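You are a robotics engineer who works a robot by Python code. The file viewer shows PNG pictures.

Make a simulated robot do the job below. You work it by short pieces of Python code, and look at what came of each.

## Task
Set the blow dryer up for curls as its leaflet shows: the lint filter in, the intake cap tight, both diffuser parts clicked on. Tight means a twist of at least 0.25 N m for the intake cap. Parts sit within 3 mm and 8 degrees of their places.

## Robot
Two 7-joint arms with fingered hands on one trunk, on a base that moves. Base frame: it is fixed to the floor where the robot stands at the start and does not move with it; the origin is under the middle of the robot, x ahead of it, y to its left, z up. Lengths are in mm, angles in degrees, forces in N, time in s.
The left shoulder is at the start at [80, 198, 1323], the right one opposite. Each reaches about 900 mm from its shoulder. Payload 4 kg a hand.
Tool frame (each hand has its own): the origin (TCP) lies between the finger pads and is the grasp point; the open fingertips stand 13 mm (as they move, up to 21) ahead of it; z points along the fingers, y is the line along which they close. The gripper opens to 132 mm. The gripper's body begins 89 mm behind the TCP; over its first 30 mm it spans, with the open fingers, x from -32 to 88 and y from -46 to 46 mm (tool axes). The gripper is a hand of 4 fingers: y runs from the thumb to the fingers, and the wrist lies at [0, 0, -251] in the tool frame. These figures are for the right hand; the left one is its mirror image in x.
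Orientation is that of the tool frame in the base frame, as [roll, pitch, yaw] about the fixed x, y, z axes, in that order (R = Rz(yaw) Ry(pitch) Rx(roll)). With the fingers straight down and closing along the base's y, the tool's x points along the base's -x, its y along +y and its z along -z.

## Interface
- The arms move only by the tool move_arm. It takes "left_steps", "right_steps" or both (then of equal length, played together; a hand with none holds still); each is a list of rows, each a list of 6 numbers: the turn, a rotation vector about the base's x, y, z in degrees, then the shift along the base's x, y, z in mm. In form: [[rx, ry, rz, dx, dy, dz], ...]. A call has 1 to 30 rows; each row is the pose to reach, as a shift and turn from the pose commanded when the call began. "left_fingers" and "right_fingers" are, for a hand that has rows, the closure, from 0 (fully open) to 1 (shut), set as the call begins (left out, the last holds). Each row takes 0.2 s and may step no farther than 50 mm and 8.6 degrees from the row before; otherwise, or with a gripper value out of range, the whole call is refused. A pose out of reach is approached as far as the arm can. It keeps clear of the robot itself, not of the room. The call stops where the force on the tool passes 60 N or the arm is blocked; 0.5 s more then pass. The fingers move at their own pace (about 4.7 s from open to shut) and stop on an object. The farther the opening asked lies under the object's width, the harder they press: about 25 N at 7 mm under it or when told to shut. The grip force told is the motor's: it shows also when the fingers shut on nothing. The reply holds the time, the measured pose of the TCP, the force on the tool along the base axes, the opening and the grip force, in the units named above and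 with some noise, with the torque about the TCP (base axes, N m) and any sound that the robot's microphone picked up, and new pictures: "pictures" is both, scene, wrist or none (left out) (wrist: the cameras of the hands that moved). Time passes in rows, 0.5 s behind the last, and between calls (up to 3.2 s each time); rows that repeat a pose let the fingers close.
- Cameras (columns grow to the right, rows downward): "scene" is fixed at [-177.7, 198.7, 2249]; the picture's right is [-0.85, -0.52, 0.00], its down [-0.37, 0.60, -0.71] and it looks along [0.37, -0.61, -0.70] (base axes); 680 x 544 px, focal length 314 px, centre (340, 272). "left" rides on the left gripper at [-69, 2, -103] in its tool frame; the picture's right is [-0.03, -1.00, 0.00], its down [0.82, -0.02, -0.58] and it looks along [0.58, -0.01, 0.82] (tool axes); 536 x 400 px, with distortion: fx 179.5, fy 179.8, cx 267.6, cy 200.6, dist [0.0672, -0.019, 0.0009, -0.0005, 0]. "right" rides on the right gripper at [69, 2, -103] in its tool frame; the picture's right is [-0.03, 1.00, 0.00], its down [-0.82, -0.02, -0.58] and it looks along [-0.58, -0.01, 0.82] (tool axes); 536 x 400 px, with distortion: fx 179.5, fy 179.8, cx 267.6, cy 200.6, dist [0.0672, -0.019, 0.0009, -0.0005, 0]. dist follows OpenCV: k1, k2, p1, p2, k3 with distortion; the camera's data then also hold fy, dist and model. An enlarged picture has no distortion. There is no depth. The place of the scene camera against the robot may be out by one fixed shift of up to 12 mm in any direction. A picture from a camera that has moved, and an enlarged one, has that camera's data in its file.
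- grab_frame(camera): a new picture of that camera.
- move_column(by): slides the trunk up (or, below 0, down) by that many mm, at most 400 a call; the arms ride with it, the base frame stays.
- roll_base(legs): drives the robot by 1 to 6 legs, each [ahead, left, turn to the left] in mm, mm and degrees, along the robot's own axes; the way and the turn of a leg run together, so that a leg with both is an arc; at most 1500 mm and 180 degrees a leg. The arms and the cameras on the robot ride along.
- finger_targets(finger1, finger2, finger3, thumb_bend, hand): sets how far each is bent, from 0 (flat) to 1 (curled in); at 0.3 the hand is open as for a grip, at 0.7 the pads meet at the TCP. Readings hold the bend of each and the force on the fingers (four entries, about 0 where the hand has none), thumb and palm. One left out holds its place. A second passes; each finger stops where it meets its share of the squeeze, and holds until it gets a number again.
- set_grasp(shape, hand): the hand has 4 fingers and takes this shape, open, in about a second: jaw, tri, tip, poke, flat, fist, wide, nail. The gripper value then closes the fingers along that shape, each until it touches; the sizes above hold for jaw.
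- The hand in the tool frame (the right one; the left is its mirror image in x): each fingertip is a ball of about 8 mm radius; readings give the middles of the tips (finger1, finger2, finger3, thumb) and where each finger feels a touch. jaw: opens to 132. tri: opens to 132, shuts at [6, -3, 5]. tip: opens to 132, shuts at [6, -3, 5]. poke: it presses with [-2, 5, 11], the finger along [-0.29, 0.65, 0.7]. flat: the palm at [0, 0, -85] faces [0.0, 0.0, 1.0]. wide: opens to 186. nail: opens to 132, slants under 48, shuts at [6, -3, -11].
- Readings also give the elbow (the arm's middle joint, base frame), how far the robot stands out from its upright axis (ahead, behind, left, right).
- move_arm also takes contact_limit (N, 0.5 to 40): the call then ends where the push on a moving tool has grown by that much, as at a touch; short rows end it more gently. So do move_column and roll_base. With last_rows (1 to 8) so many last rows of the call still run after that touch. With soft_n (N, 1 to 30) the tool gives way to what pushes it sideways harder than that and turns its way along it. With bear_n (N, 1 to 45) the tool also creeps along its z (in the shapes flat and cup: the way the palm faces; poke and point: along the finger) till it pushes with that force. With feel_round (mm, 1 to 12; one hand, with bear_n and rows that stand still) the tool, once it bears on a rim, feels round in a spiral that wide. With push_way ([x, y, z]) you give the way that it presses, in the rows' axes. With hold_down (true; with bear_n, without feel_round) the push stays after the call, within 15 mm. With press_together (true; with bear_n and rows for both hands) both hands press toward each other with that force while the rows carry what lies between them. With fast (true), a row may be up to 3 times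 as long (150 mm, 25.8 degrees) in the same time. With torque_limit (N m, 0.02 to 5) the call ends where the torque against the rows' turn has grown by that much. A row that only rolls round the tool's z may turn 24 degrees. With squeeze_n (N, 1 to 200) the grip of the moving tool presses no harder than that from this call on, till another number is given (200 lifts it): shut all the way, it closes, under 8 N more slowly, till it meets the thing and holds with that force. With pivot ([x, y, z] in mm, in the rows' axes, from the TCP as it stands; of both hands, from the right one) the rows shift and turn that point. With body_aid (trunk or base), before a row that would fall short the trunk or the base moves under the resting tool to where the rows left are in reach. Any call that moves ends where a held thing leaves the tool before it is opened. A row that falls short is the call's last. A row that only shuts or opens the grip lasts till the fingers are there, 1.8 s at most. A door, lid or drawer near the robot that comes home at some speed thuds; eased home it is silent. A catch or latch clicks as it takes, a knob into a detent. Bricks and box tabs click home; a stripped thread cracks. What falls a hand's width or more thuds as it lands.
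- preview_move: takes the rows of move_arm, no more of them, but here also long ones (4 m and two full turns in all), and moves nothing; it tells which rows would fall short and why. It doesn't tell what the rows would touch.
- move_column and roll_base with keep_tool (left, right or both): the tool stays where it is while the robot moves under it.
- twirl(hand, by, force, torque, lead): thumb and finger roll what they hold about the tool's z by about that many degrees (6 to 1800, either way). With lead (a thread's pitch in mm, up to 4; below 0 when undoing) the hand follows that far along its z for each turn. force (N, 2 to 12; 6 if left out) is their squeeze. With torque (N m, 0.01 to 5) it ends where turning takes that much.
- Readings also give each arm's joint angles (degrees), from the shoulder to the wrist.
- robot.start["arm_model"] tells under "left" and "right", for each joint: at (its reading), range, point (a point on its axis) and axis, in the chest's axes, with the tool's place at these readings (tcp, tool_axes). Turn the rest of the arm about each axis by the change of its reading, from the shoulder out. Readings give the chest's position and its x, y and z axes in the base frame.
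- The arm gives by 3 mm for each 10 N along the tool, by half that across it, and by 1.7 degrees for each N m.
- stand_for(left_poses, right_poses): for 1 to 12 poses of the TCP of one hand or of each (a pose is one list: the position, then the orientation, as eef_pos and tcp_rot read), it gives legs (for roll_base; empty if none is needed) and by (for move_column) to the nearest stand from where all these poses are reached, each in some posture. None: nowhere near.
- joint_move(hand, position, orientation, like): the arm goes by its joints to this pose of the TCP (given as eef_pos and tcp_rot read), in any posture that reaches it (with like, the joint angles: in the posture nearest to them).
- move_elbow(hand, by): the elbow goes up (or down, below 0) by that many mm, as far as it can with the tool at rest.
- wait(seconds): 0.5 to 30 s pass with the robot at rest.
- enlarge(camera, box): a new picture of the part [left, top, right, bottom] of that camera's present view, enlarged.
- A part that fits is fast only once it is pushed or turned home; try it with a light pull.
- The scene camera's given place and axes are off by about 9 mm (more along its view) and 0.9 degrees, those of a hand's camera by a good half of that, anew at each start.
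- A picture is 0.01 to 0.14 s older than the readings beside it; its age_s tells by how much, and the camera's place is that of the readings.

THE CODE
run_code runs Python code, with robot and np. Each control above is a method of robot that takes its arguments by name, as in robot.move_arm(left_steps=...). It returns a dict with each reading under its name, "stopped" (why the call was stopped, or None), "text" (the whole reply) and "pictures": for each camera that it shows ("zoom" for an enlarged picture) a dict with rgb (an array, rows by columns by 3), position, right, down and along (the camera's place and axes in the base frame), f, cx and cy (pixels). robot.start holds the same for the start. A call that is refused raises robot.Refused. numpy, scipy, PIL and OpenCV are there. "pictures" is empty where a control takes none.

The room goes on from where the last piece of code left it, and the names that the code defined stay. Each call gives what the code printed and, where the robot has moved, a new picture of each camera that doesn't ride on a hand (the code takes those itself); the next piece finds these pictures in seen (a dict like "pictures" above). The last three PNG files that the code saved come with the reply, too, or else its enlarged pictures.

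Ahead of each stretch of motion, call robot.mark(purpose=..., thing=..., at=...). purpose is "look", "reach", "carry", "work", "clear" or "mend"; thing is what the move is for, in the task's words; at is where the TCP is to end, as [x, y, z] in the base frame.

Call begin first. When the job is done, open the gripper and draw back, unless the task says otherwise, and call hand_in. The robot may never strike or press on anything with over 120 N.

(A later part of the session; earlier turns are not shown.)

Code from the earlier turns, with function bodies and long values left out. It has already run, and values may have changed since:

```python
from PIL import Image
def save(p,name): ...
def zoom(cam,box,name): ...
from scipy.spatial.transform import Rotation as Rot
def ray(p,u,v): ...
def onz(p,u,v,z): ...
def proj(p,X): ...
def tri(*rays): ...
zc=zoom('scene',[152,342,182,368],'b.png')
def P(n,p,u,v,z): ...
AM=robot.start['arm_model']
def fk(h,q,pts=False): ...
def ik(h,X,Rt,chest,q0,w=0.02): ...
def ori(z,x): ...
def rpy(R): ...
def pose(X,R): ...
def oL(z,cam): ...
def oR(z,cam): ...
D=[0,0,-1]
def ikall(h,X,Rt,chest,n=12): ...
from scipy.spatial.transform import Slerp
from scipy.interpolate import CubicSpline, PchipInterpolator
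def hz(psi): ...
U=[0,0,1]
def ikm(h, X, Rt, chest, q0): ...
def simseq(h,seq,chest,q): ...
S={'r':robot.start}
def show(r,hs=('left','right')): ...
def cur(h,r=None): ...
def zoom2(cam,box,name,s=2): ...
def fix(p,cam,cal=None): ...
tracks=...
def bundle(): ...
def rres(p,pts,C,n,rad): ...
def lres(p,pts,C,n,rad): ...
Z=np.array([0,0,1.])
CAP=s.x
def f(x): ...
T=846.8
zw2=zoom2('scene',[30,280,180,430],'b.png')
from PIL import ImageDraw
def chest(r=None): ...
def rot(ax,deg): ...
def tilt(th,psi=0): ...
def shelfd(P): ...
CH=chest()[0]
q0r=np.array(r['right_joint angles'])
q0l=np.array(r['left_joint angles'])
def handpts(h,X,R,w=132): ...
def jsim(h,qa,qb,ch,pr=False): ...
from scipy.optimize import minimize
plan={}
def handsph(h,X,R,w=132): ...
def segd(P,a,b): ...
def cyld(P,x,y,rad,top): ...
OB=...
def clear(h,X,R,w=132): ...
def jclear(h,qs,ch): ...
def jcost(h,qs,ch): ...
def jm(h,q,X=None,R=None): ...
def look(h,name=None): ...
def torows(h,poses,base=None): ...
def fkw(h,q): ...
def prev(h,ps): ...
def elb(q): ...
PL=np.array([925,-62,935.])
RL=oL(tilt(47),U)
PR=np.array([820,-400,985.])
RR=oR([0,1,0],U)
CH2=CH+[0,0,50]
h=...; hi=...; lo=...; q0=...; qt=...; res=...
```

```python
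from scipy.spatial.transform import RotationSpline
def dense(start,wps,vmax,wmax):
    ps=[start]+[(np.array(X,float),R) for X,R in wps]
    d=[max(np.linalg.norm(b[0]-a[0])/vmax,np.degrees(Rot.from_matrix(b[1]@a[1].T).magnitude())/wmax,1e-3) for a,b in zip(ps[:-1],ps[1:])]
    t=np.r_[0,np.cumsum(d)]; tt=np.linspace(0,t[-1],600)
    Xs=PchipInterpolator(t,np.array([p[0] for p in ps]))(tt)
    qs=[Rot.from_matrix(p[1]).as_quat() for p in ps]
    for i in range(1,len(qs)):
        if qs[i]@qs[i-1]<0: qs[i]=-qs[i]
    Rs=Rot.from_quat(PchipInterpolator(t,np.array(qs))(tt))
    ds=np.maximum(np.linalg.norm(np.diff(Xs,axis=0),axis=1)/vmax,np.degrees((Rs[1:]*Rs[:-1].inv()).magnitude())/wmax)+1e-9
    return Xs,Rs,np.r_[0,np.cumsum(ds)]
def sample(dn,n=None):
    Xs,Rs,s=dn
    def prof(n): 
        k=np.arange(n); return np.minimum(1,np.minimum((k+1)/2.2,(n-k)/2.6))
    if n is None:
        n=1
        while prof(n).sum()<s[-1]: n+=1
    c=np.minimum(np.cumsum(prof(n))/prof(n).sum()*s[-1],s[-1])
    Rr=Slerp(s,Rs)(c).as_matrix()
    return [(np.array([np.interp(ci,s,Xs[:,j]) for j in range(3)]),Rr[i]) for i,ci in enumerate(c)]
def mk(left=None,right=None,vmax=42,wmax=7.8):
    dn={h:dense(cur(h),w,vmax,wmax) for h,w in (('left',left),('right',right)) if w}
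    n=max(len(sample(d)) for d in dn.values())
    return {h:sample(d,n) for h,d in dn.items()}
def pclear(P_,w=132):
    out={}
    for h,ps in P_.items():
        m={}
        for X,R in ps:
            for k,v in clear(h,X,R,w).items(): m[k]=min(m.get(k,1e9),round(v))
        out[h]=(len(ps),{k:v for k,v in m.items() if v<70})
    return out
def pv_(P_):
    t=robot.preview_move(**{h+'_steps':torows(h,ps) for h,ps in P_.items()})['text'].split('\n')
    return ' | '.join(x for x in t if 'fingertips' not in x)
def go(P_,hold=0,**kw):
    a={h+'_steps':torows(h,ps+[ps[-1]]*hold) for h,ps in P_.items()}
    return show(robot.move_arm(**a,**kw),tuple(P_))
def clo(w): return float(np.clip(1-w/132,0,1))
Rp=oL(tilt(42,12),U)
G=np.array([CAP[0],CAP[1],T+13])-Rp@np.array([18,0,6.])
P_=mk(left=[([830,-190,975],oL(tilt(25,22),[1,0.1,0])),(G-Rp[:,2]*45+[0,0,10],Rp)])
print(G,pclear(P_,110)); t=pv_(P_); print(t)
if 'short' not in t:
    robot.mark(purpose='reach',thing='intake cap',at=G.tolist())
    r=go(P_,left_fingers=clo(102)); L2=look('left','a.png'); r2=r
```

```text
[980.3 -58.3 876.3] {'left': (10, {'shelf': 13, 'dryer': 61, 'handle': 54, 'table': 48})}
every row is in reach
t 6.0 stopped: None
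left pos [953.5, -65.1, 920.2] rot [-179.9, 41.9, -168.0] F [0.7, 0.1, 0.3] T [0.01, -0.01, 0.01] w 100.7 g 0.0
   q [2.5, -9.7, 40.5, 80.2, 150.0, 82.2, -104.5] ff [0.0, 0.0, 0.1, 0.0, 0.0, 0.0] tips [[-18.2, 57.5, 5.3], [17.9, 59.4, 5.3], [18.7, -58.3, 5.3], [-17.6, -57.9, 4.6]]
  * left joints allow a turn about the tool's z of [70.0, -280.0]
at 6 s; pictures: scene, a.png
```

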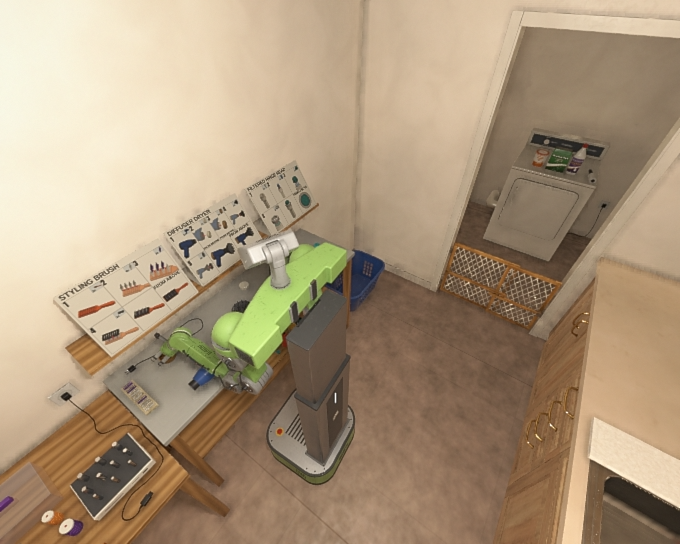

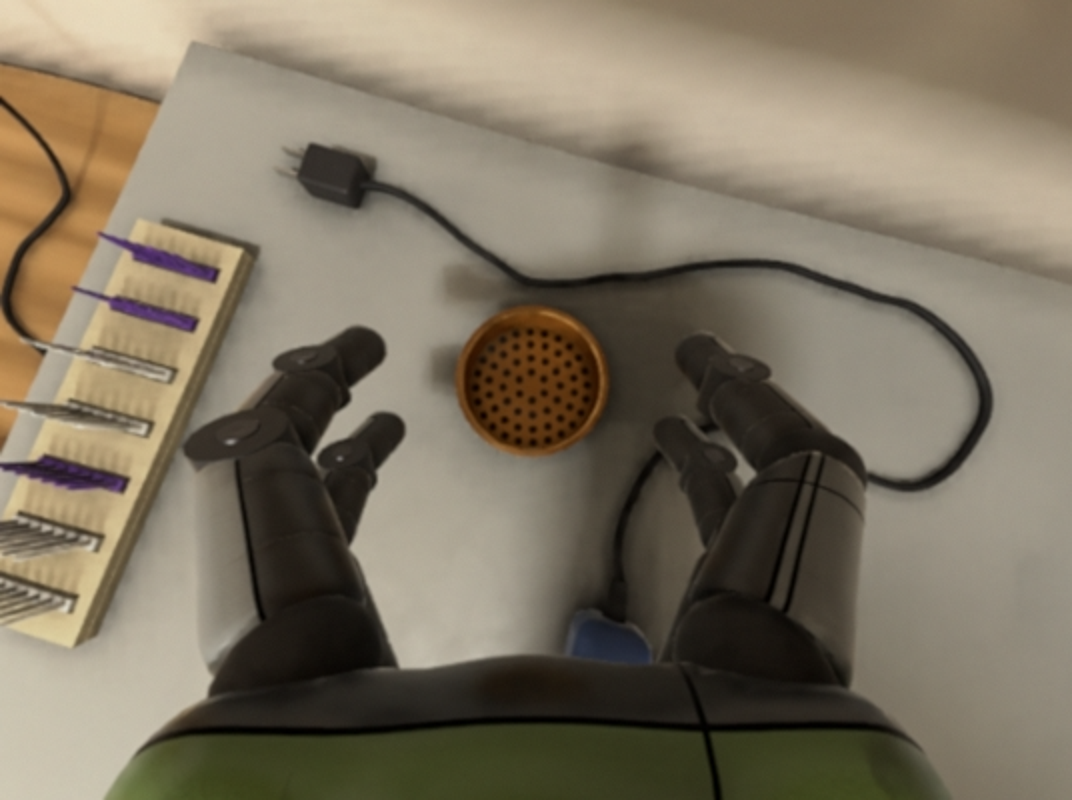

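```python
from scipy.ndimage import map_coordinates, gaussian_filter
def circ(C,n,rad,a):
    n=np.array(n,float);n/=np.linalg.norm(n); e1=np.cross([0,1,0] if abs(n[1])<.9 else [0,0,1],n);e1/=np.linalg.norm(e1);e2=np.cross(n,e1)
    a=np.radians(np.atleast_1d(a)); return np.array(C)+rad*(np.outer(np.cos(a),e1)+np.outer(np.sin(a),e2))
def overlay(p,circles,name,pts=()):
    im=Image.fromarray(np.asarray(p['rgb']).astype(np.uint8)); dr=ImageDraw.Draw(im)
    for i,(C,n,rad) in enumerate(circles):
        for u,v in proj(p,circ(C,n,rad,np.arange(0,360,6))): dr.ellipse([u-1.5,v-1.5,u+1.5,v+1.5],fill=['red','lime','cyan','yellow','magenta','white'][i%6])
    for X in pts:
        u,v=proj(p,X)[0]; dr.ellipse([u-3,v-3,u+3,v+3],outline='red')
    im.save(name)
l2a=zoom2('left',[206,145,326,235],None)
overlay(fix(l2a,'left'),[([CAP[0],CAP[1],CAP[3]],Z,CAP[2])],'a.png',[[CAP[0],CAP[1],T+3]])
zs=zoom2('scene',[140,310,230,390],'b.png')
print(clear('left',*cur('left'),100),clear('left',G,Rp,100))
```

```text
{'shelf': np.float64(49.6434382086934), 'dryer': np.float64(124.10013003152679), 'handle': np.float64(56.46232334050036), 'cone': np.float64(562.4659281040745), 'plate': np.float64(289.30257819384985), 'tray': np.float64(673.7824803222697), 'rinse': np.float64(848.6717262164744), 'table': np.float64(48.582115991447836), 'card': np.float64(106.61178132590351)} {'shelf': np.float64(54.807396956690184), 'dryer': np.float64(113.0828803171421), 'handle': np.float64(42.19256482274044), 'cone': np.float64(563.2666439271206), 'plate': np.float64(297.7369055271396), 'tray': np.float64(673.5750502363038), 'rinse': np.float64(853.6956884702952), 'table': np.float64(4.743144825477316), 'card': np.float64(85.56149034024614)}
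at 6 s; pictures: a.png, b.png
```

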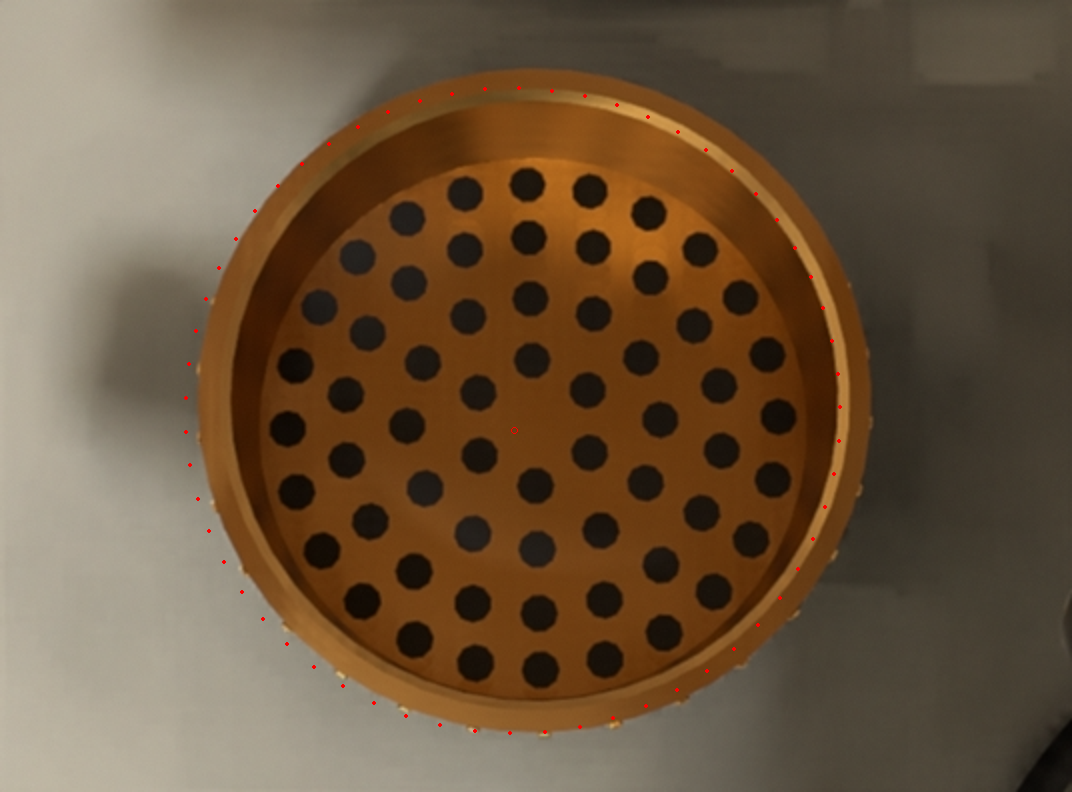

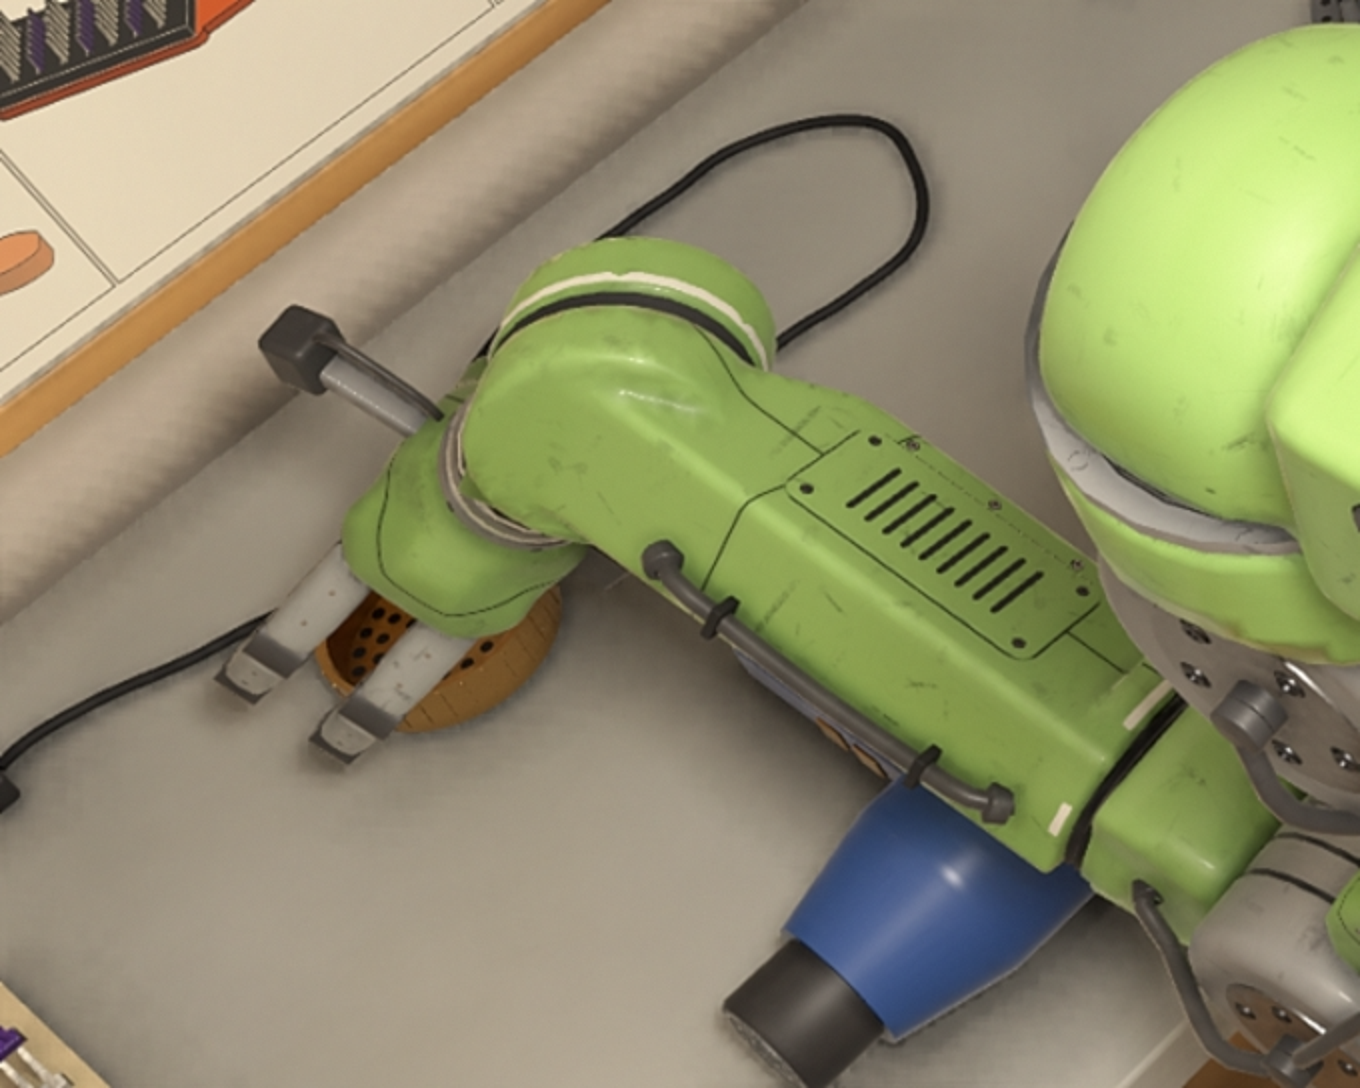

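```python
tracks+= [[('left',l2a,535,400),('scene',zc,329,267)],[('left',L2,191,41),('scene',zw2,663,738)]]
s=bundle()
pl=fix(l2a,'left'); C=onz(pl,535,400,T+23.5); print(C,np.linalg.norm(onz(pl,198,402,T+23.5)-onz(pl,871,400,T+23.5))/2)
G=np.array([C[0],C[1],T+13.5])-Rp@np.array([18,0,5.])
X0=cur('left')[0]
P_=mk(left=[(X0+(G-X0)*np.array([.7,.7,.5]),Rp),(G,Rp)],vmax=20)
r=go(P_)
print(r['left_bend'])
if not r['stopped'] and np.linalg.norm(r['left_ft_force'])<3:
    r=show(robot.finger_targets(hand='left',finger2=0.7,finger3=0.7),('left',)); print(r['left_bend'])
L3=look('left','a.png')
```

```text
{'left': [1.39, -3.51, -8.26, 0.54, 0.24, 0.5], 'right': [-0.3, -2.64, 0.87, 0.07, -0.07, 0.11], 'scene': [10.83, -0.13, -10.86, 0.17, 0.44, 0.61]} [ 8.5 -0.2] rms 0.441708934075574
(array([ 688. , -522.2,  864. ]), [0.1, 0.2, 0.2])
(array([ 670.5, -521. ,  864.1]), [0.3, 0.3, 0.2])
(array([ 703. , -480.4,  862.6]), [0.0, 0.0])
(array([ 706. , -488.1,  862.9]), [0.1, 0.2, 0.2])
(array([ 708.7, -389.1,  862.4]), [0.1, 0.1])
(array([ 713. , -382.1,  862.4]), [0.7, 0.4, 0.7])
(array([ 662.4, -379.6,  862.8]), [0.6, 0.6])
(array([ 979.5, -615.7,  867.4]), [1.7, 3.4, 2.1])
(array([ 753. , -729.3,  928.5]), [0.7, 0.7])
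(array([ 714.6, -978.8,  854.5]), [1.0, 0.3, 0.7])
(array([ 782.3, -124.9,  893.7]), [0.4, 0.4])
(array([970.8, -62.8, 875.7]), [0.0, 0.0])
(array([1129.8,  180.5,  849.7]), [0.5, 0.5])
[971.8 -62.6 870.3] 39.106330065775204
t 7.4 stopped: None
left pos [979.4, -62.0, 875.2] rot [-180.0, 42.1, -167.9] F [0.2, 0.5, 2.0] T [0.0, 0.03, -0.03] w 100.7 g 0.2
   q [2.9, -3.3, 34.0, 72.4, 153.3, 72.3, -100.4] ff [0.1, 1.0, 1.2, 0.0, 0.0, 0.0] tips [[-18.2, 57.5, 5.3], [17.9, 59.4, 5.3], [18.7, -58.3, 5.3], [-17.6, -57.9, 4.6]]
  * left_touch [None, [23.2, 63.7, 14.6], [22.7, -62.6, 13.5], None]
  * left joints allow a turn about the tool's z of [70.0, -270.0]
[0.39, 0.39, 0.39, 0.4]
t 8.6 stopped: None
left pos [979.4, -62.4, 875.3] rot [-180.0, 42.1, -167.9] F [-0.4, 0.2, 3.1] T [0.07, 0.11, -0.01] w 102.9 g 1.3
   q [2.9, -3.3, 34.0, 72.3, 153.3, 72.3, -100.4] ff [0.0, 2.3, 0.6, 0.0, 0.0, 0.1] tips [[-18.2, 57.5, 5.3], [17.8, 62.3, 4.8], [18.3, -61.5, 4.7], [-17.6, -57.9, 4.6]]
  * left_mean force [-0.17, 0.21, 3.1]
  * left_touch [None, [23.2, 66.9, 13.3], [22.8, -66.9, 13.4], None]
  * right_mean force [-0.13, -0.26, 0.16]
[0.39, 0.37, 0.37, 0.4]
at 9 s; pictures: scene, a.png
```

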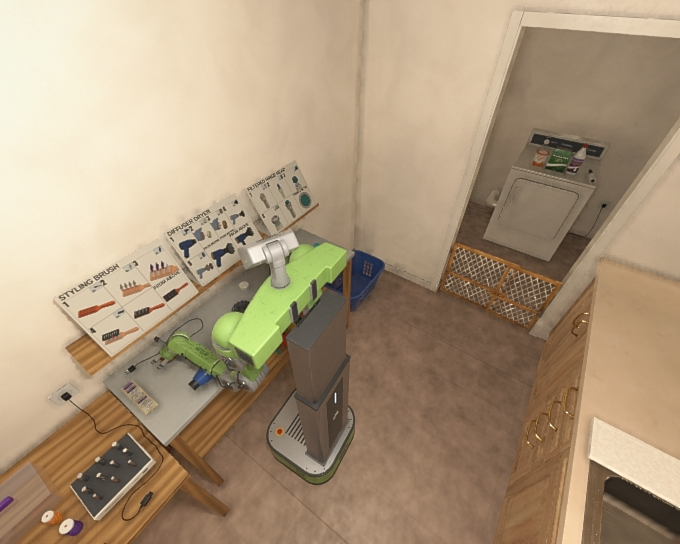

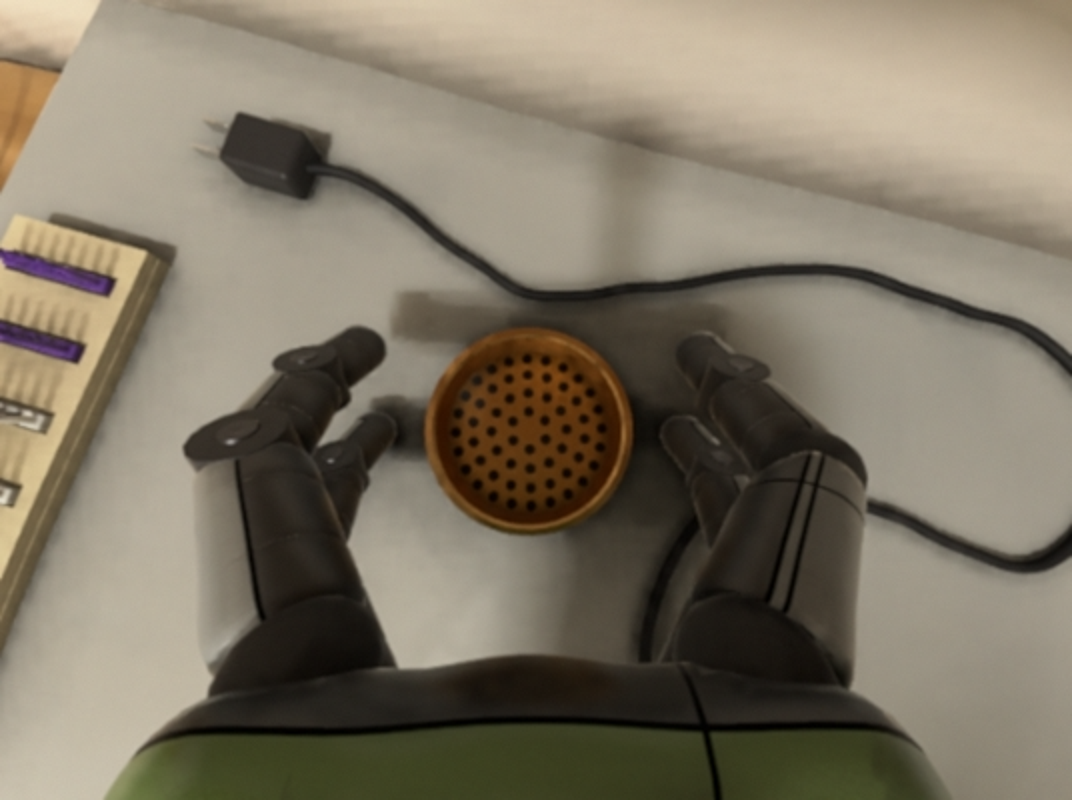

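```python
T=850.0
r=show(robot.move_arm(left_steps=[[0,0,0,0,0,3.5]]),('left',)); print(r['left_bend'])
if r['left_fingertips'][1][1]>52:
    r=show(robot.finger_targets(hand='left',finger2=0.7,finger3=0.7),('left',)); print(r['left_bend'])
L3=look('left','a.png')
```

```text
t 9.3 stopped: stopped in row 1 (left hand): the held thing left the tool; the commanded pose is now the measured one
left pos [978.5, -60.3, 877.6] rot [180.0, 42.0, -168.0] F [0.1, 0.2, -0.8] T [0.0, -0.01, -0.02] w 103.0 g 0.1
   q [3.0, -3.4, 34.3, 72.6, 153.2, 73.0, -100.8] ff [0.0, 0.0, 0.0, 0.0, 0.1, 0.1] tips [[-18.2, 57.5, 5.3], [18.2, 57.5, 5.3], [17.6, -52.1, 6.2], [-17.6, -57.9, 4.6]]
  * left joints allow a turn about the tool's z of [70.0, -270.0]
  * stopped in row 1 (left hand) the held thing left the tool; the commanded pose is now the measured one
[0.39, 0.4, 0.43, 0.39]
t 10.5 stopped: None
left pos [979.7, -61.7, 878.7] rot [-179.9, 41.9, -168.0] F [-0.9, -0.3, 0.9] T [-0.08, -0.01, -0.01] w 102.9 g 5.8
   q [3.0, -3.4, 34.4, 72.6, 153.3, 73.1, -100.8] ff [0.0, 5.1, 5.4, 0.0, 0.1, 0.0] tips [[-18.2, 57.5, 5.3], [17.6, 46.5, 6.2], [17.8, -40.5, 8.6], [-17.6, -57.9, 4.6]]
  * left_mean force [-0.33, -0.12, 0.54]
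  * left_touch [None, [17.7, 40.8, 7.6], [18.1, -35.1, 9.0], None]
  * right_mean force [0.11, 0.08, 0.21]
[0.39, 0.46, 0.5, 0.42]
at 10 s; pictures: scene, a.png
```

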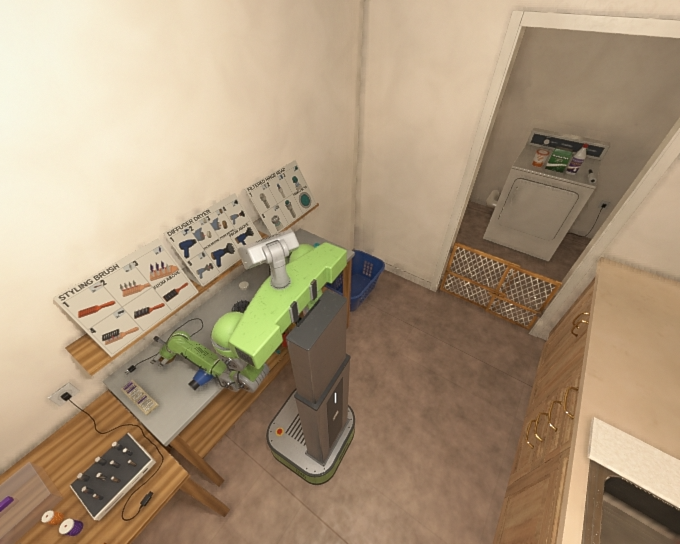

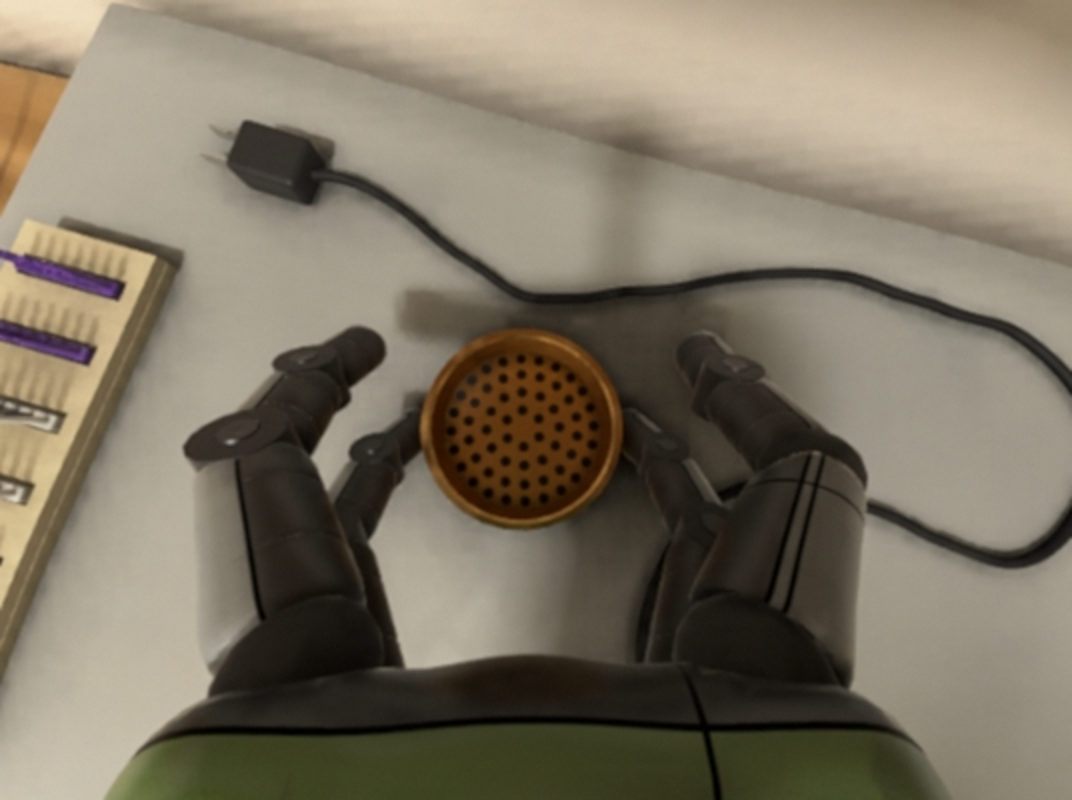

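```python
Xg,Rg=cur('left'); capL=dict(c=np.array([17.8,2.9,8.0]),n=Rg.T@np.array([0,0,-1.]))  # pinch middle, normal of closed face (tool frame)
pl=fix(L3,'left'); Cc=onz(pl,521,428,T+24); print(Cc, Rg.T@(np.array([Cc[0],Cc[1],T+11])-Xg))
OB['dryer']=lambda P:segd(P,[710,-150,888],[719,-30,888])-38
CH=chest()[0]; print(CH)
qn=np.array(r['left_joint angles'])
RH=rot([1,0,0],-90)@oL(tilt(42,0),U)
for Xr,th in (([975,-75,915],50),([985,-85,915],58),([985,-100,915],65)):
    Rr=oL(tilt(th,10),U); qa,e=ik('left',np.array(Xr,float),Rr,CH,qn)
    for XH in ([835,-300,1000],[850,-330,985]):
      for seed in ([0,-40,65,45,120,-60,90.],[0,-30,40,75,110,-60,100.]):
        qb,e2=ik('left',np.array(XH,float),RH,CH,np.array(seed))
        print(Xr,XH,np.round(qa),np.round(qb),round(elb(qb)),jsim('left',qa,qb,CH),{k:v for k,v in jclear('left',[qa,qb],CH).items() if v<60})
```

```text
[970.7 -59.7 874. ] [18.   3.8  7.6]
[ 323.9 -318.3 1321.8]
[975, -75, 915] [835, -300, 1000] [  2.  -9.  36.  80. 154.  67. -99.] [  2. -52.  76.  58. 113. -58.  95.] -32 {'dev': 112, 'shelf': 0, 'zmin': 887, 'L': 421, 'ang': 140} {'shelf': -12, 'dryer': 33, 'handle': 59, 'table': 39}
[975, -75, 915] [835, -300, 1000] [  2.  -9.  36.  80. 154.  67. -99.] [  2. -37.  46.  83. 104. -58. 107.] -41 {'dev': 137, 'shelf': 0, 'zmin': 887, 'L': 458, 'ang': 149} {'shelf': -12, 'dryer': 33, 'handle': 59, 'table': 39}
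[975, -75, 915] [850, -330, 985] [  2.  -9.  36.  80. 154.  67. -99.] [ -5. -47.  73.  53. 114. -51.  89.] -14 {'dev': 99, 'shelf': 4, 'zmin': 887, 'L': 408, 'ang': 135} {'shelf': 6, 'dryer': 13, 'handle': 45, 'table': 39}
[975, -75, 915] [850, -330, 985] [  2.  -9.  36.  80. 154.  67. -99.] [ -5. -33.  44.  79. 104. -50. 103.] -24 {'dev': 122, 'shelf': 0, 'zmin': 887, 'L': 442, 'ang': 143} {'shelf': -12, 'dryer': 13, 'handle': 46, 'table': 39}
[985, -85, 915] [835, -300, 1000] [ -0. -10.  32.  81. 154.  54. -90.] [  2. -52.  76.  58. 113. -58.  95.] -32 {'dev': 99, 'shelf': 0, 'zmin': 886, 'L': 381, 'ang': 131} {'shelf': -6, 'dryer': 30, 'handle': 50, 'table': 38}
[985, -85, 915] [835, -300, 1000] [ -0. -10.  32.  81. 154.  54. -90.] [  2. -37.  46.  83. 104. -58. 107.] -41 {'dev': 123, 'shelf': 0, 'zmin': 886, 'L': 416, 'ang': 138} {'shelf': -12, 'dryer': 32, 'handle': 50, 'table': 38}
[985, -85, 915] [850, -330, 985] [ -0. -10.  32.  81. 154.  54. -90.] [ -5. -47.  73.  53. 114. -51.  89.] -14 {'dev': 87, 'shelf': 10, 'zmin': 886, 'L': 372, 'ang': 126} {'shelf': 13, 'dryer': 13, 'handle': 44, 'table': 38}
[985, -85, 915] [850, -330, 985] [ -0. -10.  32.  81. 154.  54. -90.] [ -5. -33.  44.  79. 104. -50. 103.] -24 {'dev': 109, 'shelf': 0, 'zmin': 886, 'L': 403, 'ang': 133} {'shelf': -9, 'dryer': 13, 'handle': 45, 'table': 38}
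[985, -100, 915] [835, -300, 1000] [ -3. -11.  28.  83. 149.  43. -79.] [  2. -52.  76.  58. 113. -58.  95.] -32 {'dev': 84, 'shelf': 1, 'zmin': 886, 'L': 339, 'ang': 123} {'shelf': 4, 'dryer': 23, 'handle': 38, 'table': 38}
[985, -100, 915] [835, -300, 1000] [ -3. -11.  28.  83. 149.  43. -79.] [  2. -37.  46.  83. 104. -58. 107.] -41 {'dev': 107, 'shelf': 0, 'zmin': 886, 'L': 371, 'ang': 129} {'shelf': -11, 'dryer': 28, 'handle': 38, 'table': 38}
[985, -100, 915] [850, -330, 985] [ -3. -11.  28.  83. 149.  43. -79.] [ -5. -47.  73.  53. 114. -51.  89.] -14 {'dev': 74, 'shelf': 19, 'zmin': 886, 'L': 334, 'ang': 119} {'shelf': 22, 'dryer': 12, 'handle': 38, 'table': 38}
[985, -100, 915] [850, -330, 985] [ -3. -11.  28.  83. 149.  43. -79.] [ -5. -33.  44.  79. 104. -50. 103.] -24 {'dev': 95, 'shelf': 0, 'zmin': 886, 'L': 362, 'ang': 125} {'shelf': 1, 'dryer': 13, 'handle': 38, 'table': 38}
at 10 s; pictures: none, as the robot has not moved
```

```python
for back,up in ((90,0),(110,0),(90,40)):
    ch=CH+[-back,0,up]; print('--',back,up)
    for Xr,th in (([975,-70,915],48),([985,-85,920],58)):
        Rr=oL(tilt(th,10),U); qa,e=ik('left',np.array(Xr,float),Rr,CH,qn)
        for XH in ([760,-320,990],[740,-340,975]):
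            qb,e2=ik('left',np.array(XH,float),RH,ch,np.array([0,-40,65,45,120,-60,90.]))
            print(Xr,XH,np.round(qb),round(elb(qb)),jsim('left',qa,qb,ch),{k:v for k,v in jclear('left',[qa,qb],ch).items() if v<60})
ch=CH+[-90,0,0]
simseq('right',[('hand',[760,-320,990],oR([0,1,0],U)),('K',[780,-320,868],oR(D,[0,1,0])),('pre',[930,-600,930],oR(tilt(45),U)),('filter',[990,-617,882],oR(tilt(45),U)),('Wup',[750,-170,1060],oR(tilt(45,45),U)),
   ('K',[780,-320,868],oR(D,[1,1,0])),('Wcap',[750,-170,1060],oR(D,[1,1,0])),('cone',[754,-729,920],oR(D,[0,1,0]))],ch,np.array([0,-30,90,40,140,-120,0.]));
```

```text
-- 90 0
[975, -70, 915] [760, -320, 990] [ -3. -47.  74.  54. 113. -54.  91.] -15 {'dev': 106, 'shelf': 5, 'zmin': 887, 'L': 422, 'ang': 139} {'shelf': 9, 'dryer': 45, 'handle': 12, 'table': 39}
[975, -70, 915] [740, -340, 975] [ -7. -50.  72.  56. 116. -49.  85.] -30 {'dev': 88, 'shelf': 28, 'zmin': 887, 'L': 409, 'ang': 134} {'shelf': 33, 'dryer': 38, 'handle': 12, 'table': 39}
[985, -85, 920] [760, -320, 990] [ -3. -47.  74.  54. 113. -54.  91.] -15 {'dev': 92, 'shelf': 15, 'zmin': 891, 'L': 374, 'ang': 128} {'shelf': 20, 'dryer': 43, 'handle': 30, 'table': 43}
[985, -85, 920] [740, -340, 975] [ -7. -50.  72.  56. 116. -49.  85.] -30 {'dev': 75, 'shelf': 36, 'zmin': 891, 'L': 368, 'ang': 124} {'shelf': 41, 'dryer': 34, 'handle': 30, 'table': 39}
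-- 110 0
[975, -70, 915] [760, -320, 990] [ -2. -43.  73.  50. 113. -54.  92.] 4 {'dev': 112, 'shelf': 7, 'zmin': 887, 'L': 424, 'ang': 140} {'shelf': 12, 'dryer': 43, 'handle': 5, 'table': 39}
[975, -70, 915] [740, -340, 975] [ -7. -45.  72.  52. 115. -49.  86.] -11 {'dev': 94, 'shelf': 28, 'zmin': 887, 'L': 412, 'ang': 135} {'shelf': 33, 'dryer': 41, 'handle': 5, 'table': 39}
[985, -85, 920] [760, -320, 990] [ -2. -43.  73.  50. 113. -54.  92.] 4 {'dev': 96, 'shelf': 19, 'zmin': 891, 'L': 373, 'ang': 129} {'shelf': 23, 'dryer': 36, 'handle': 20, 'table': 43}
[985, -85, 920] [740, -340, 975] [ -7. -45.  72.  52. 115. -49.  86.] -11 {'dev': 81, 'shelf': 38, 'zmin': 891, 'L': 368, 'ang': 125} {'shelf': 42, 'dryer': 36, 'handle': 20, 'table': 39}
-- 90 40
[975, -70, 915] [760, -320, 990] [ -3. -42.  68.  50. 118. -55.  85.] -6 {'dev': 87, 'shelf': 0, 'zmin': 908, 'L': 400, 'ang': 135} {'shelf': 1, 'dryer': 47, 'handle': 45, 'table': 54}
[975, -70, 915] [740, -340, 975] [ -7. -44.  65.  51. 122. -51.  78.] -20 {'dev': 72, 'shelf': 21, 'zmin': 893, 'L': 388, 'ang': 130} {'shelf': 25, 'dryer': 44, 'handle': 45, 'table': 39}
[985, -85, 920] [760, -320, 990] [ -3. -42.  68.  50. 118. -55.  85.] -6 {'dev': 75, 'shelf': 4, 'zmin': 908, 'L': 353, 'ang': 125} {'shelf': 9, 'dryer': 47, 'handle': 58, 'table': 54}
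[985, -85, 920] [740, -340, 975] [ -7. -44.  65.  51. 122. -51.  78.] -20 {'dev': 62, 'shelf': 26, 'zmin': 893, 'L': 350, 'ang': 121} {'shelf': 30, 'dryer': 43, 'handle': 45, 'table': 39}
right hand err 0.0 max 0.0 [   7.    6.   32.   48.  130. -120.   37.]
right K err 0.0 max 0.0 [ -23.   11.   52.   35.   42. -121.   64.]
right pre err 0.0 max 0.0 [ 11.  -3.  53.  53.  28. -69.  97.]
right filter err 0.0 max 0.0 [ 12.  21.  23.  51.  26. -59.  91.]
right Wup err 0.0 max 0.0 [ -35.  -12.   62.   77.   38. -100.  113.]
right K err 0.0 max 0.0 [ -23.   11.   53.   33.   41. -120.  109.]
right Wcap err 0.0 max 0.0 [ -38.   35.   59.   18.   59. -146.  142.]
right cone err 0.0 max 0.0 [  26.    5.   65.   34.   48. -131.   22.]
at 10 s; pictures: none, as the robot has not moved
```

```python
HELD={'left':[[18+a*29*0.743,3+b*29,8-a*29*0.669,15] for a,b in((1,0),(-1,0),(0,1),(0,-1),(.7,.7),(.7,-.7))],'right':[]}
_hs=handsph
def clear(h,X,R,w=132):
    P,rad=_hs(h,X,R,min(w,S['r'][h+'_gripper_width']) if w==132 else w)
    if HELD[h]:
        E=np.array(HELD[h],float); P=np.vstack([P,X+E[:,:3]@R.T]); rad=np.r_[rad,E[:,3]]
    return {k:(f_(P)-rad).min() for k,f_ in OB.items()}
for back in (110,130):
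    ch=CH+[-back,0,0]; print('--',back)
    for Xr,th in (([975,-70,950],58),([975,-70,950],66),([955,-60,950],60)):
        Rr=oL(tilt(th,14),U); qa,e=ik('left',np.array(Xr,float),Rr,CH,qn)
        for XH in ([735,-340,975],[725,-360,975]):
            qb,e2=ik('left',np.array(XH,float),RH,ch,np.array([0,-40,70,40,120,-60,90.]))
            print(Xr,XH,np.round(qa),round(elb(qa)),np.round(qb),round(elb(qb)),jsim('left',qa,qb,ch)['dev'],{k:v for k,v in jclear('left',[qa,qb],ch).items() if v<70})
```

```text
-- 110
[975, -70, 950] [735, -340, 975] [ -0. -12.  35.  86. 148.  62. -90.] 66 [ -7. -48.  76.  49. 117. -50.  84.] -13 76 {'shelf': 42, 'dryer': 46, 'handle': 22, 'table': 54}
[975, -70, 950] [725, -360, 975] [ -0. -12.  35.  86. 148.  62. -90.] 66 [-11. -49.  75.  51. 118. -45.  81.] -20 71 {'shelf': 50, 'dryer': 49, 'handle': 22, 'table': 54}
[975, -70, 950] [735, -340, 975] [ -1. -13.  31.  88. 147.  48. -81.] 46 [ -7. -48.  76.  49. 117. -50.  84.] -13 67 {'shelf': 55, 'dryer': 41, 'handle': 21, 'table': 54}
[975, -70, 950] [725, -360, 975] [ -1. -13.  31.  88. 147.  48. -81.] 46 [-11. -49.  75.  51. 118. -45.  81.] -20 62 {'shelf': 62, 'dryer': 41, 'handle': 21, 'table': 54}
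[955, -60, 950] [735, -340, 975] [  1. -16.  35.  90. 150.  59. -90.] 41 [ -7. -48.  76.  49. 117. -50.  84.] -13 80 {'shelf': 48, 'dryer': 44, 'handle': 24, 'table': 54}
[955, -60, 950] [725, -360, 975] [  1. -16.  35.  90. 150.  59. -90.] 41 [-11. -49.  75.  51. 118. -45.  81.] -20 74 {'shelf': 55, 'dryer': 44, 'handle': 24, 'table': 54}
-- 130
[975, -70, 950] [735, -340, 975] [ -0. -12.  35.  86. 148.  62. -90.] 66 [ -6. -43.  75.  46. 117. -50.  85.] 6 82 {'shelf': 44, 'dryer': 45, 'handle': 19, 'table': 54}
[975, -70, 950] [725, -360, 975] [ -0. -12.  35.  86. 148.  62. -90.] 66 [-11. -44.  75.  47. 117. -45.  82.] -1 77 {'shelf': 52, 'dryer': 45, 'handle': 19, 'table': 54}
[975, -70, 950] [735, -340, 975] [ -1. -13.  31.  88. 147.  48. -81.] 46 [ -6. -43.  75.  46. 117. -50.  85.] 6 72 {'shelf': 58, 'dryer': 34, 'handle': 18, 'table': 54}
[975, -70, 950] [725, -360, 975] [ -1. -13.  31.  88. 147.  48. -81.] 46 [-11. -44.  75.  47. 117. -45.  82.] -1 67 {'shelf': 65, 'dryer': 34, 'handle': 18, 'table': 54}
[955, -60, 950] [735, -340, 975] [  1. -16.  35.  90. 150.  59. -90.] 41 [ -6. -43.  75.  46. 117. -50.  85.] 6 85 {'shelf': 52, 'dryer': 33, 'handle': 22, 'table': 54}
[955, -60, 950] [725, -360, 975] [  1. -16.  35.  90. 150.  59. -90.] 41 [-11. -44.  75.  47. 117. -45.  82.] -1 80 {'shelf': 59, 'dryer': 33, 'handle': 22, 'table': 54}
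at 10 s; pictures: none, as the robot has not moved
```

```python
Xg,Rg=cur('left')
P_=mk(left=[(Xg+[-3,0,25],oL(tilt(45,12),U)),([958,-64,954],oL(tilt(62,14),U))],vmax=30,wmax=6)
print(pclear(P_)); t=pv_(P_); print(t)
if 'short' not in t and pclear(P_)['left'][1]['shelf']>28:
    robot.mark(purpose='carry',thing='intake cap',at=[730,-350,980])
    r=go(P_); L3=look('left','a.png')
    if not r['stopped'] and r['left_finger forces'][1]>2:
        r=show(robot.roll_base(legs=[[-120,0,0]])); L3=look('left','a.png'); R2=look('right','b.png')
        CH=chest()[0]; print(CH)
```

```text
{'left': (6, {'shelf': 30, 'handle': 50, 'table': 6})}
every row is in reach
t 12.2 stopped: None
left pos [959.1, -63.8, 954.3] rot [179.9, 62.1, -166.3] F [0.5, -0.1, -0.6] T [-0.03, 0.01, 0.03] w 102.9 g 4.9
   q [0.0, -16.5, 34.4, 90.0, 149.0, 55.5, -87.2] ff [0.0, 5.0, 5.1, 0.0, 0.1, 0.0] tips [[-18.2, 57.5, 5.3], [17.6, 46.5, 6.2], [17.8, -40.5, 8.6], [-17.6, -57.9, 4.6]]
  * left_touch [None, [18.0, 40.7, 7.2], [17.8, -33.9, 9.9], None]
  * left joints allow a turn about the tool's z of [90.0, -260.0]
t 14.1 stopped: None
left pos [835.0, -62.1, 953.5] rot [179.8, 62.3, -166.1] F [1.1, 0.2, 0.5] T [0.0, -0.01, -0.02] w 102.9 g 5.0
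   q [0.1, -16.5, 34.4, 89.9, 149.1, 55.3, -87.2] ff [0.0, 5.1, 5.1, 0.0, 0.0, 0.0] tips [[-18.2, 57.5, 5.3], [17.6, 46.5, 6.2], [17.8, -40.5, 8.6], [-17.6, -57.9, 4.6]]
right pos [568.8, -701.2, 986.0] rot [179.9, 0.0, -179.6] F [-0.1, -0.3, -0.5] T [-0.01, 0.0, 0.04] w 132.1 g 0.1
   q [33.4, -39.3, 95.1, 62.0, 106.5, 163.2, -16.9] ff [0.1, 0.0, 0.0, 0.0, 0.0, 0.0] tips [[17.0, 73.7, 4.8], [-18.7, 73.8, 4.3], [-18.6, -74.1, 4.6], [18.5, -74.3, 5.5]]
  * left_touch [None, [17.9, 41.1, 7.1], [17.8, -34.7, 8.4], None]
[ 201.8 -319.7 1321.9]
at 14 s; pictures: scene, a.png, b.png
```

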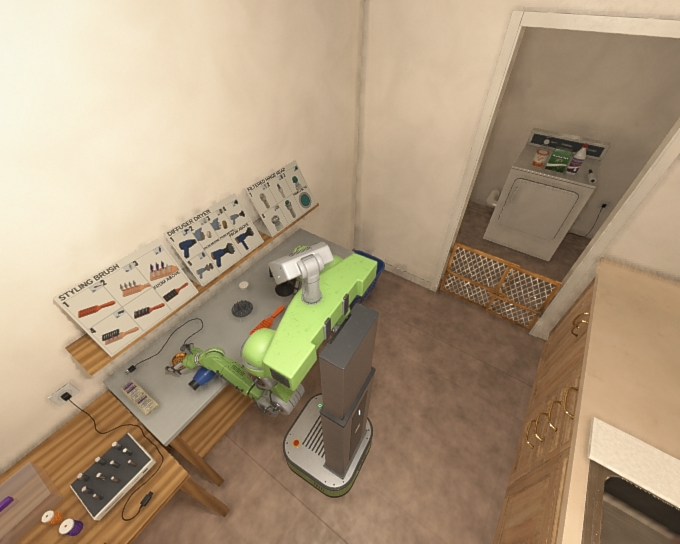

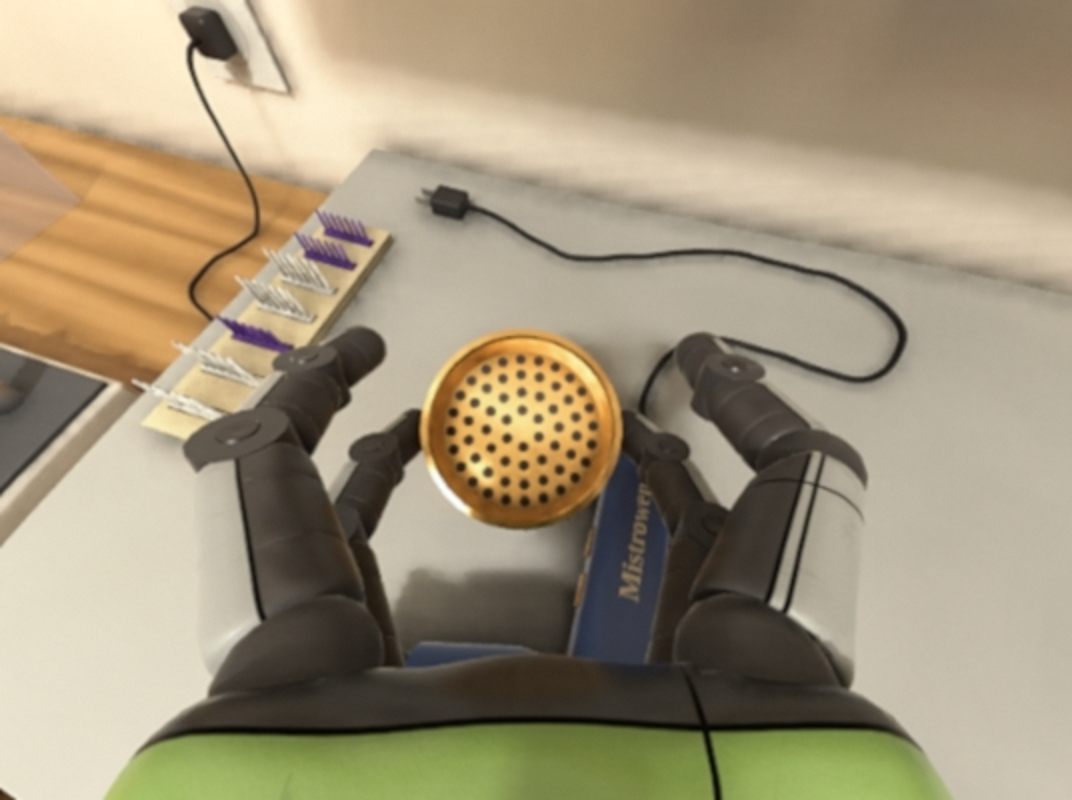

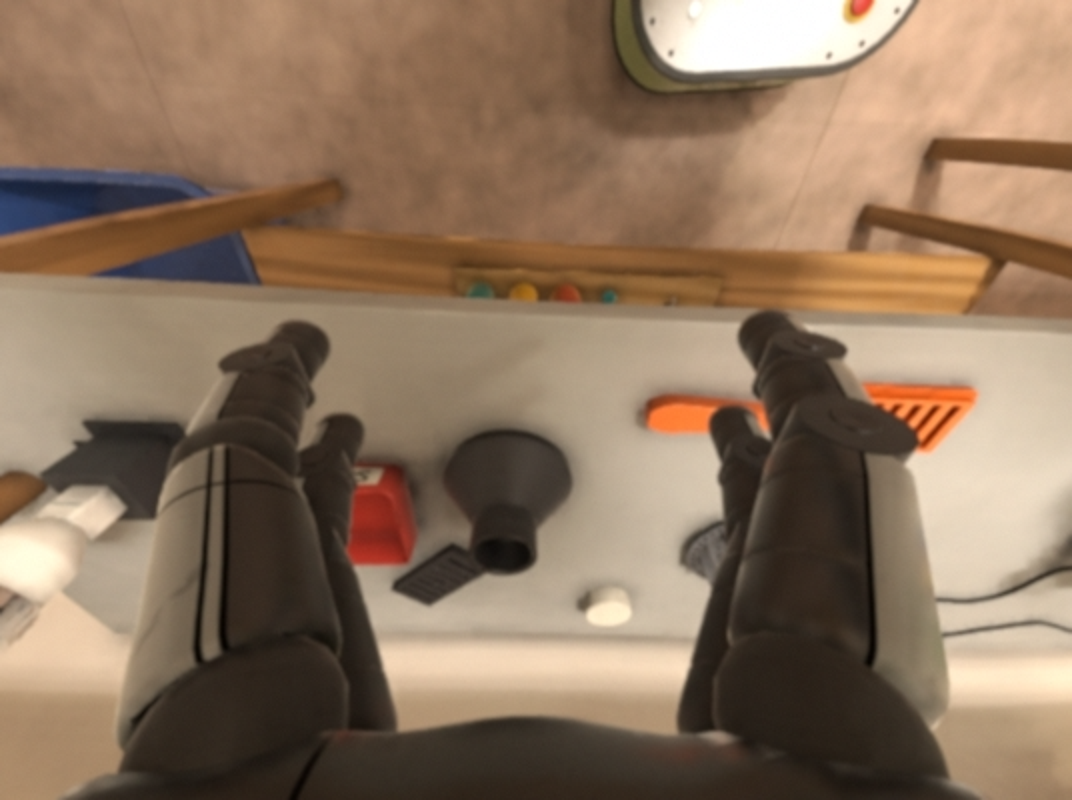

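```python
r3=r
qa=np.array(r['left_joint angles']); q0r=np.array(r['right_joint angles'])
XH=np.array([730,-345,980.]); RH=rot([1,0,0],-90)@oL(tilt(42,0),U)
qb,e2=ik('left',XH,RH,CH,np.array([0,-35,60,50,120,-60,90.]))
print(np.round(qb),elb(qb),jsim('left',qa,qb,CH),jclear('left',[qa,qb],CH))
Ccap=XH+RH@capL['c']; print(Ccap,RH@capL['n'])
PR=Ccap+[0,-65,0]; RR=oR([0,1,0],U)
h='right';q0=q0r; lo,hi=np.array(AM[h]['range']).T
for seed in ([18,0,50,35,135,-125,40.],[18,-10,85,5,135,-125,40.]):
    qt,e=ik(h,PR,RR,CH,np.array(seed)); print('direct',np.round(qt),jsim(h,q0,qt,CH),jclear(h,[q0,qt],CH))
qt,e=ik(h,PR,RR,CH,np.array([18,0,50,35,135,-125,40.]))
b=list(zip(lo+4,hi-4)); b[5]=(-25,-12); b[1]=(-42,60); b[0]=(-15,20)
s=minimize(lambda v:jcost(h,[q0,v,qt],CH)+.5*max(0,-10-elb(v))**2,[8,-40,65,60,130,-15,-20],bounds=b,options=dict(maxiter=30))
plan[h]=(s.x,qt); print(h,np.round(s.x),np.round(qt),fk(h,s.x)[0]+CH,elb(s.x))
print(jsim(h,q0,s.x,CH,True),jsim(h,s.x,qt,CH,True),jclear(h,[q0,s.x,qt],CH))
```

```text
[ -7. -43.  67.  57. 112. -48.  90.] -12.318735473478469 {'dev': 84, 'shelf': 38, 'zmin': 898, 'L': 373, 'ang': 126} {'shelf': 48, 'dryer': 41, 'handle': 22, 'cone': 306, 'plate': 120, 'tray': 423, 'rinse': 612, 'table': 59, 'card': 128}
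[ 722.1 -362.9  977.1] [ 0. -1. -0.]
direct [  20.    9.   42.   26.  140. -142.   41.] {'dev': 359, 'shelf': 0, 'zmin': 924, 'L': 1070, 'ang': 257} {'shelf': -12, 'dryer': 242, 'handle': 283, 'cone': 9, 'plate': 59, 'tray': 66, 'rinse': 46, 'table': 77, 'card': 528}
direct [  20.   11.   55.    2.  136. -140.   31.] {'dev': 361, 'shelf': 0, 'zmin': 924, 'L': 1075, 'ang': 260} {'shelf': -13, 'dryer': 239, 'handle': 283, 'cone': 9, 'plate': 59, 'tray': 66, 'rinse': 41, 'table': 77, 'card': 528}
right [  2. -42.  66.  64. 123. -12. -24.] [  20.    9.   42.   26.  140. -142.   41.] [ 821.5 -492.1 1024.7] -11.046243881860335
   [ 563.9 -703.   987.2] z [0.0, 0.0, -1.0] x [-1.0, 0.0, -0.0] 268 974
   [ 556.9 -740.6  970. ] z [-0.07, -0.21, -0.98] x [-0.97, -0.23, 0.12] 259 939
   [ 567.3 -776.3  964. ] z [-0.06, -0.42, -0.91] x [-0.87, -0.42, 0.25] 243 918
   [ 594.8 -803.4  966.7] z [0.02, -0.6, -0.8] x [-0.73, -0.56, 0.4] 210 909
   [ 636.2 -815.7  975.5] z [0.17, -0.72, -0.67] x [-0.55, -0.63, 0.54] 174 911
   [ 686.1 -808.6  987.4] z [0.36, -0.77, -0.53] x [-0.37, -0.64, 0.67] 134 921
   [ 737.8 -779.8 1000.1] z [0.56, -0.73, -0.39] x [-0.21, -0.59, 0.78] 86 935
   [ 783.5 -729.7 1011.6] z [0.75, -0.6, -0.26] x [-0.08, -0.48, 0.87] 58 952
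   [ 816.3 -661.3 1020.1] z [0.9, -0.41, -0.14] x [-0.01, -0.34, 0.94] 51 968
   [ 830.2 -579.8 1024.7] z [0.99, -0.15, -0.03] x [0.0, -0.19, 0.98] 58 981
   [ 821.5 -492.1 1024.7] z [0.99, 0.13, 0.05] x [-0.05, -0.06, 1.0] 78 982
   [ 821.5 -492.1 1024.7] z [0.99, 0.13, 0.05] x [-0.05, -0.06, 1.0] 78 982
   [ 829.7 -468.2 1032.1] z [0.96, 0.27, 0.12] x [-0.1, -0.1, 0.99] 66 982
   [ 832.1 -446.2 1037.6] z [0.9, 0.4, 0.18] x [-0.13, -0.15, 0.98] 59 982
   [ 829.  -427.  1040.9] z [0.82, 0.53, 0.22] x [-0.15, -0.18, 0.97] 55 981
   [ 821.2 -411.5 1041.5] z [0.72, 0.64, 0.25] x [-0.14, -0.21, 0.97] 53 980
   [ 809.2 -400.5 1039. ] z [0.61, 0.75, 0.26] x [-0.12, -0.23, 0.97] 55 977
   [ 794.  -394.5 1033.2] z [0.49, 0.84, 0.24] x [-0.1, -0.23, 0.97] 61 974
   [ 776.7 -394.  1023.9] z [0.36, 0.91, 0.21] x [-0.07, -0.2, 0.98] 73 968
   [ 758.2 -399.4 1011.3] z [0.24, 0.96, 0.16] x [-0.04, -0.15, 0.99] 91 961
   [ 739.7 -410.6  995.6] z [0.11, 0.99, 0.09] x [-0.01, -0.09, 1.0] 114 952
   [ 722.1 -427.9  977.1] z [0.0, 1.0, -0.0] x [0.0, 0.0, 1.0] 135 942
{'dev': 170, 'shelf': 51, 'zmin': 909, 'L': 593, 'ang': 188} {'dev': 79, 'shelf': 53, 'zmin': 942, 'L': 221, 'ang': 88} {'shelf': 54, 'dryer': 192, 'handle': 237, 'cone': 9, 'plate': 59, 'tray': 57, 'rinse': 130, 'table': 63, 'card': 475}
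at 14 s; pictures: none, as the robot has not moved
```

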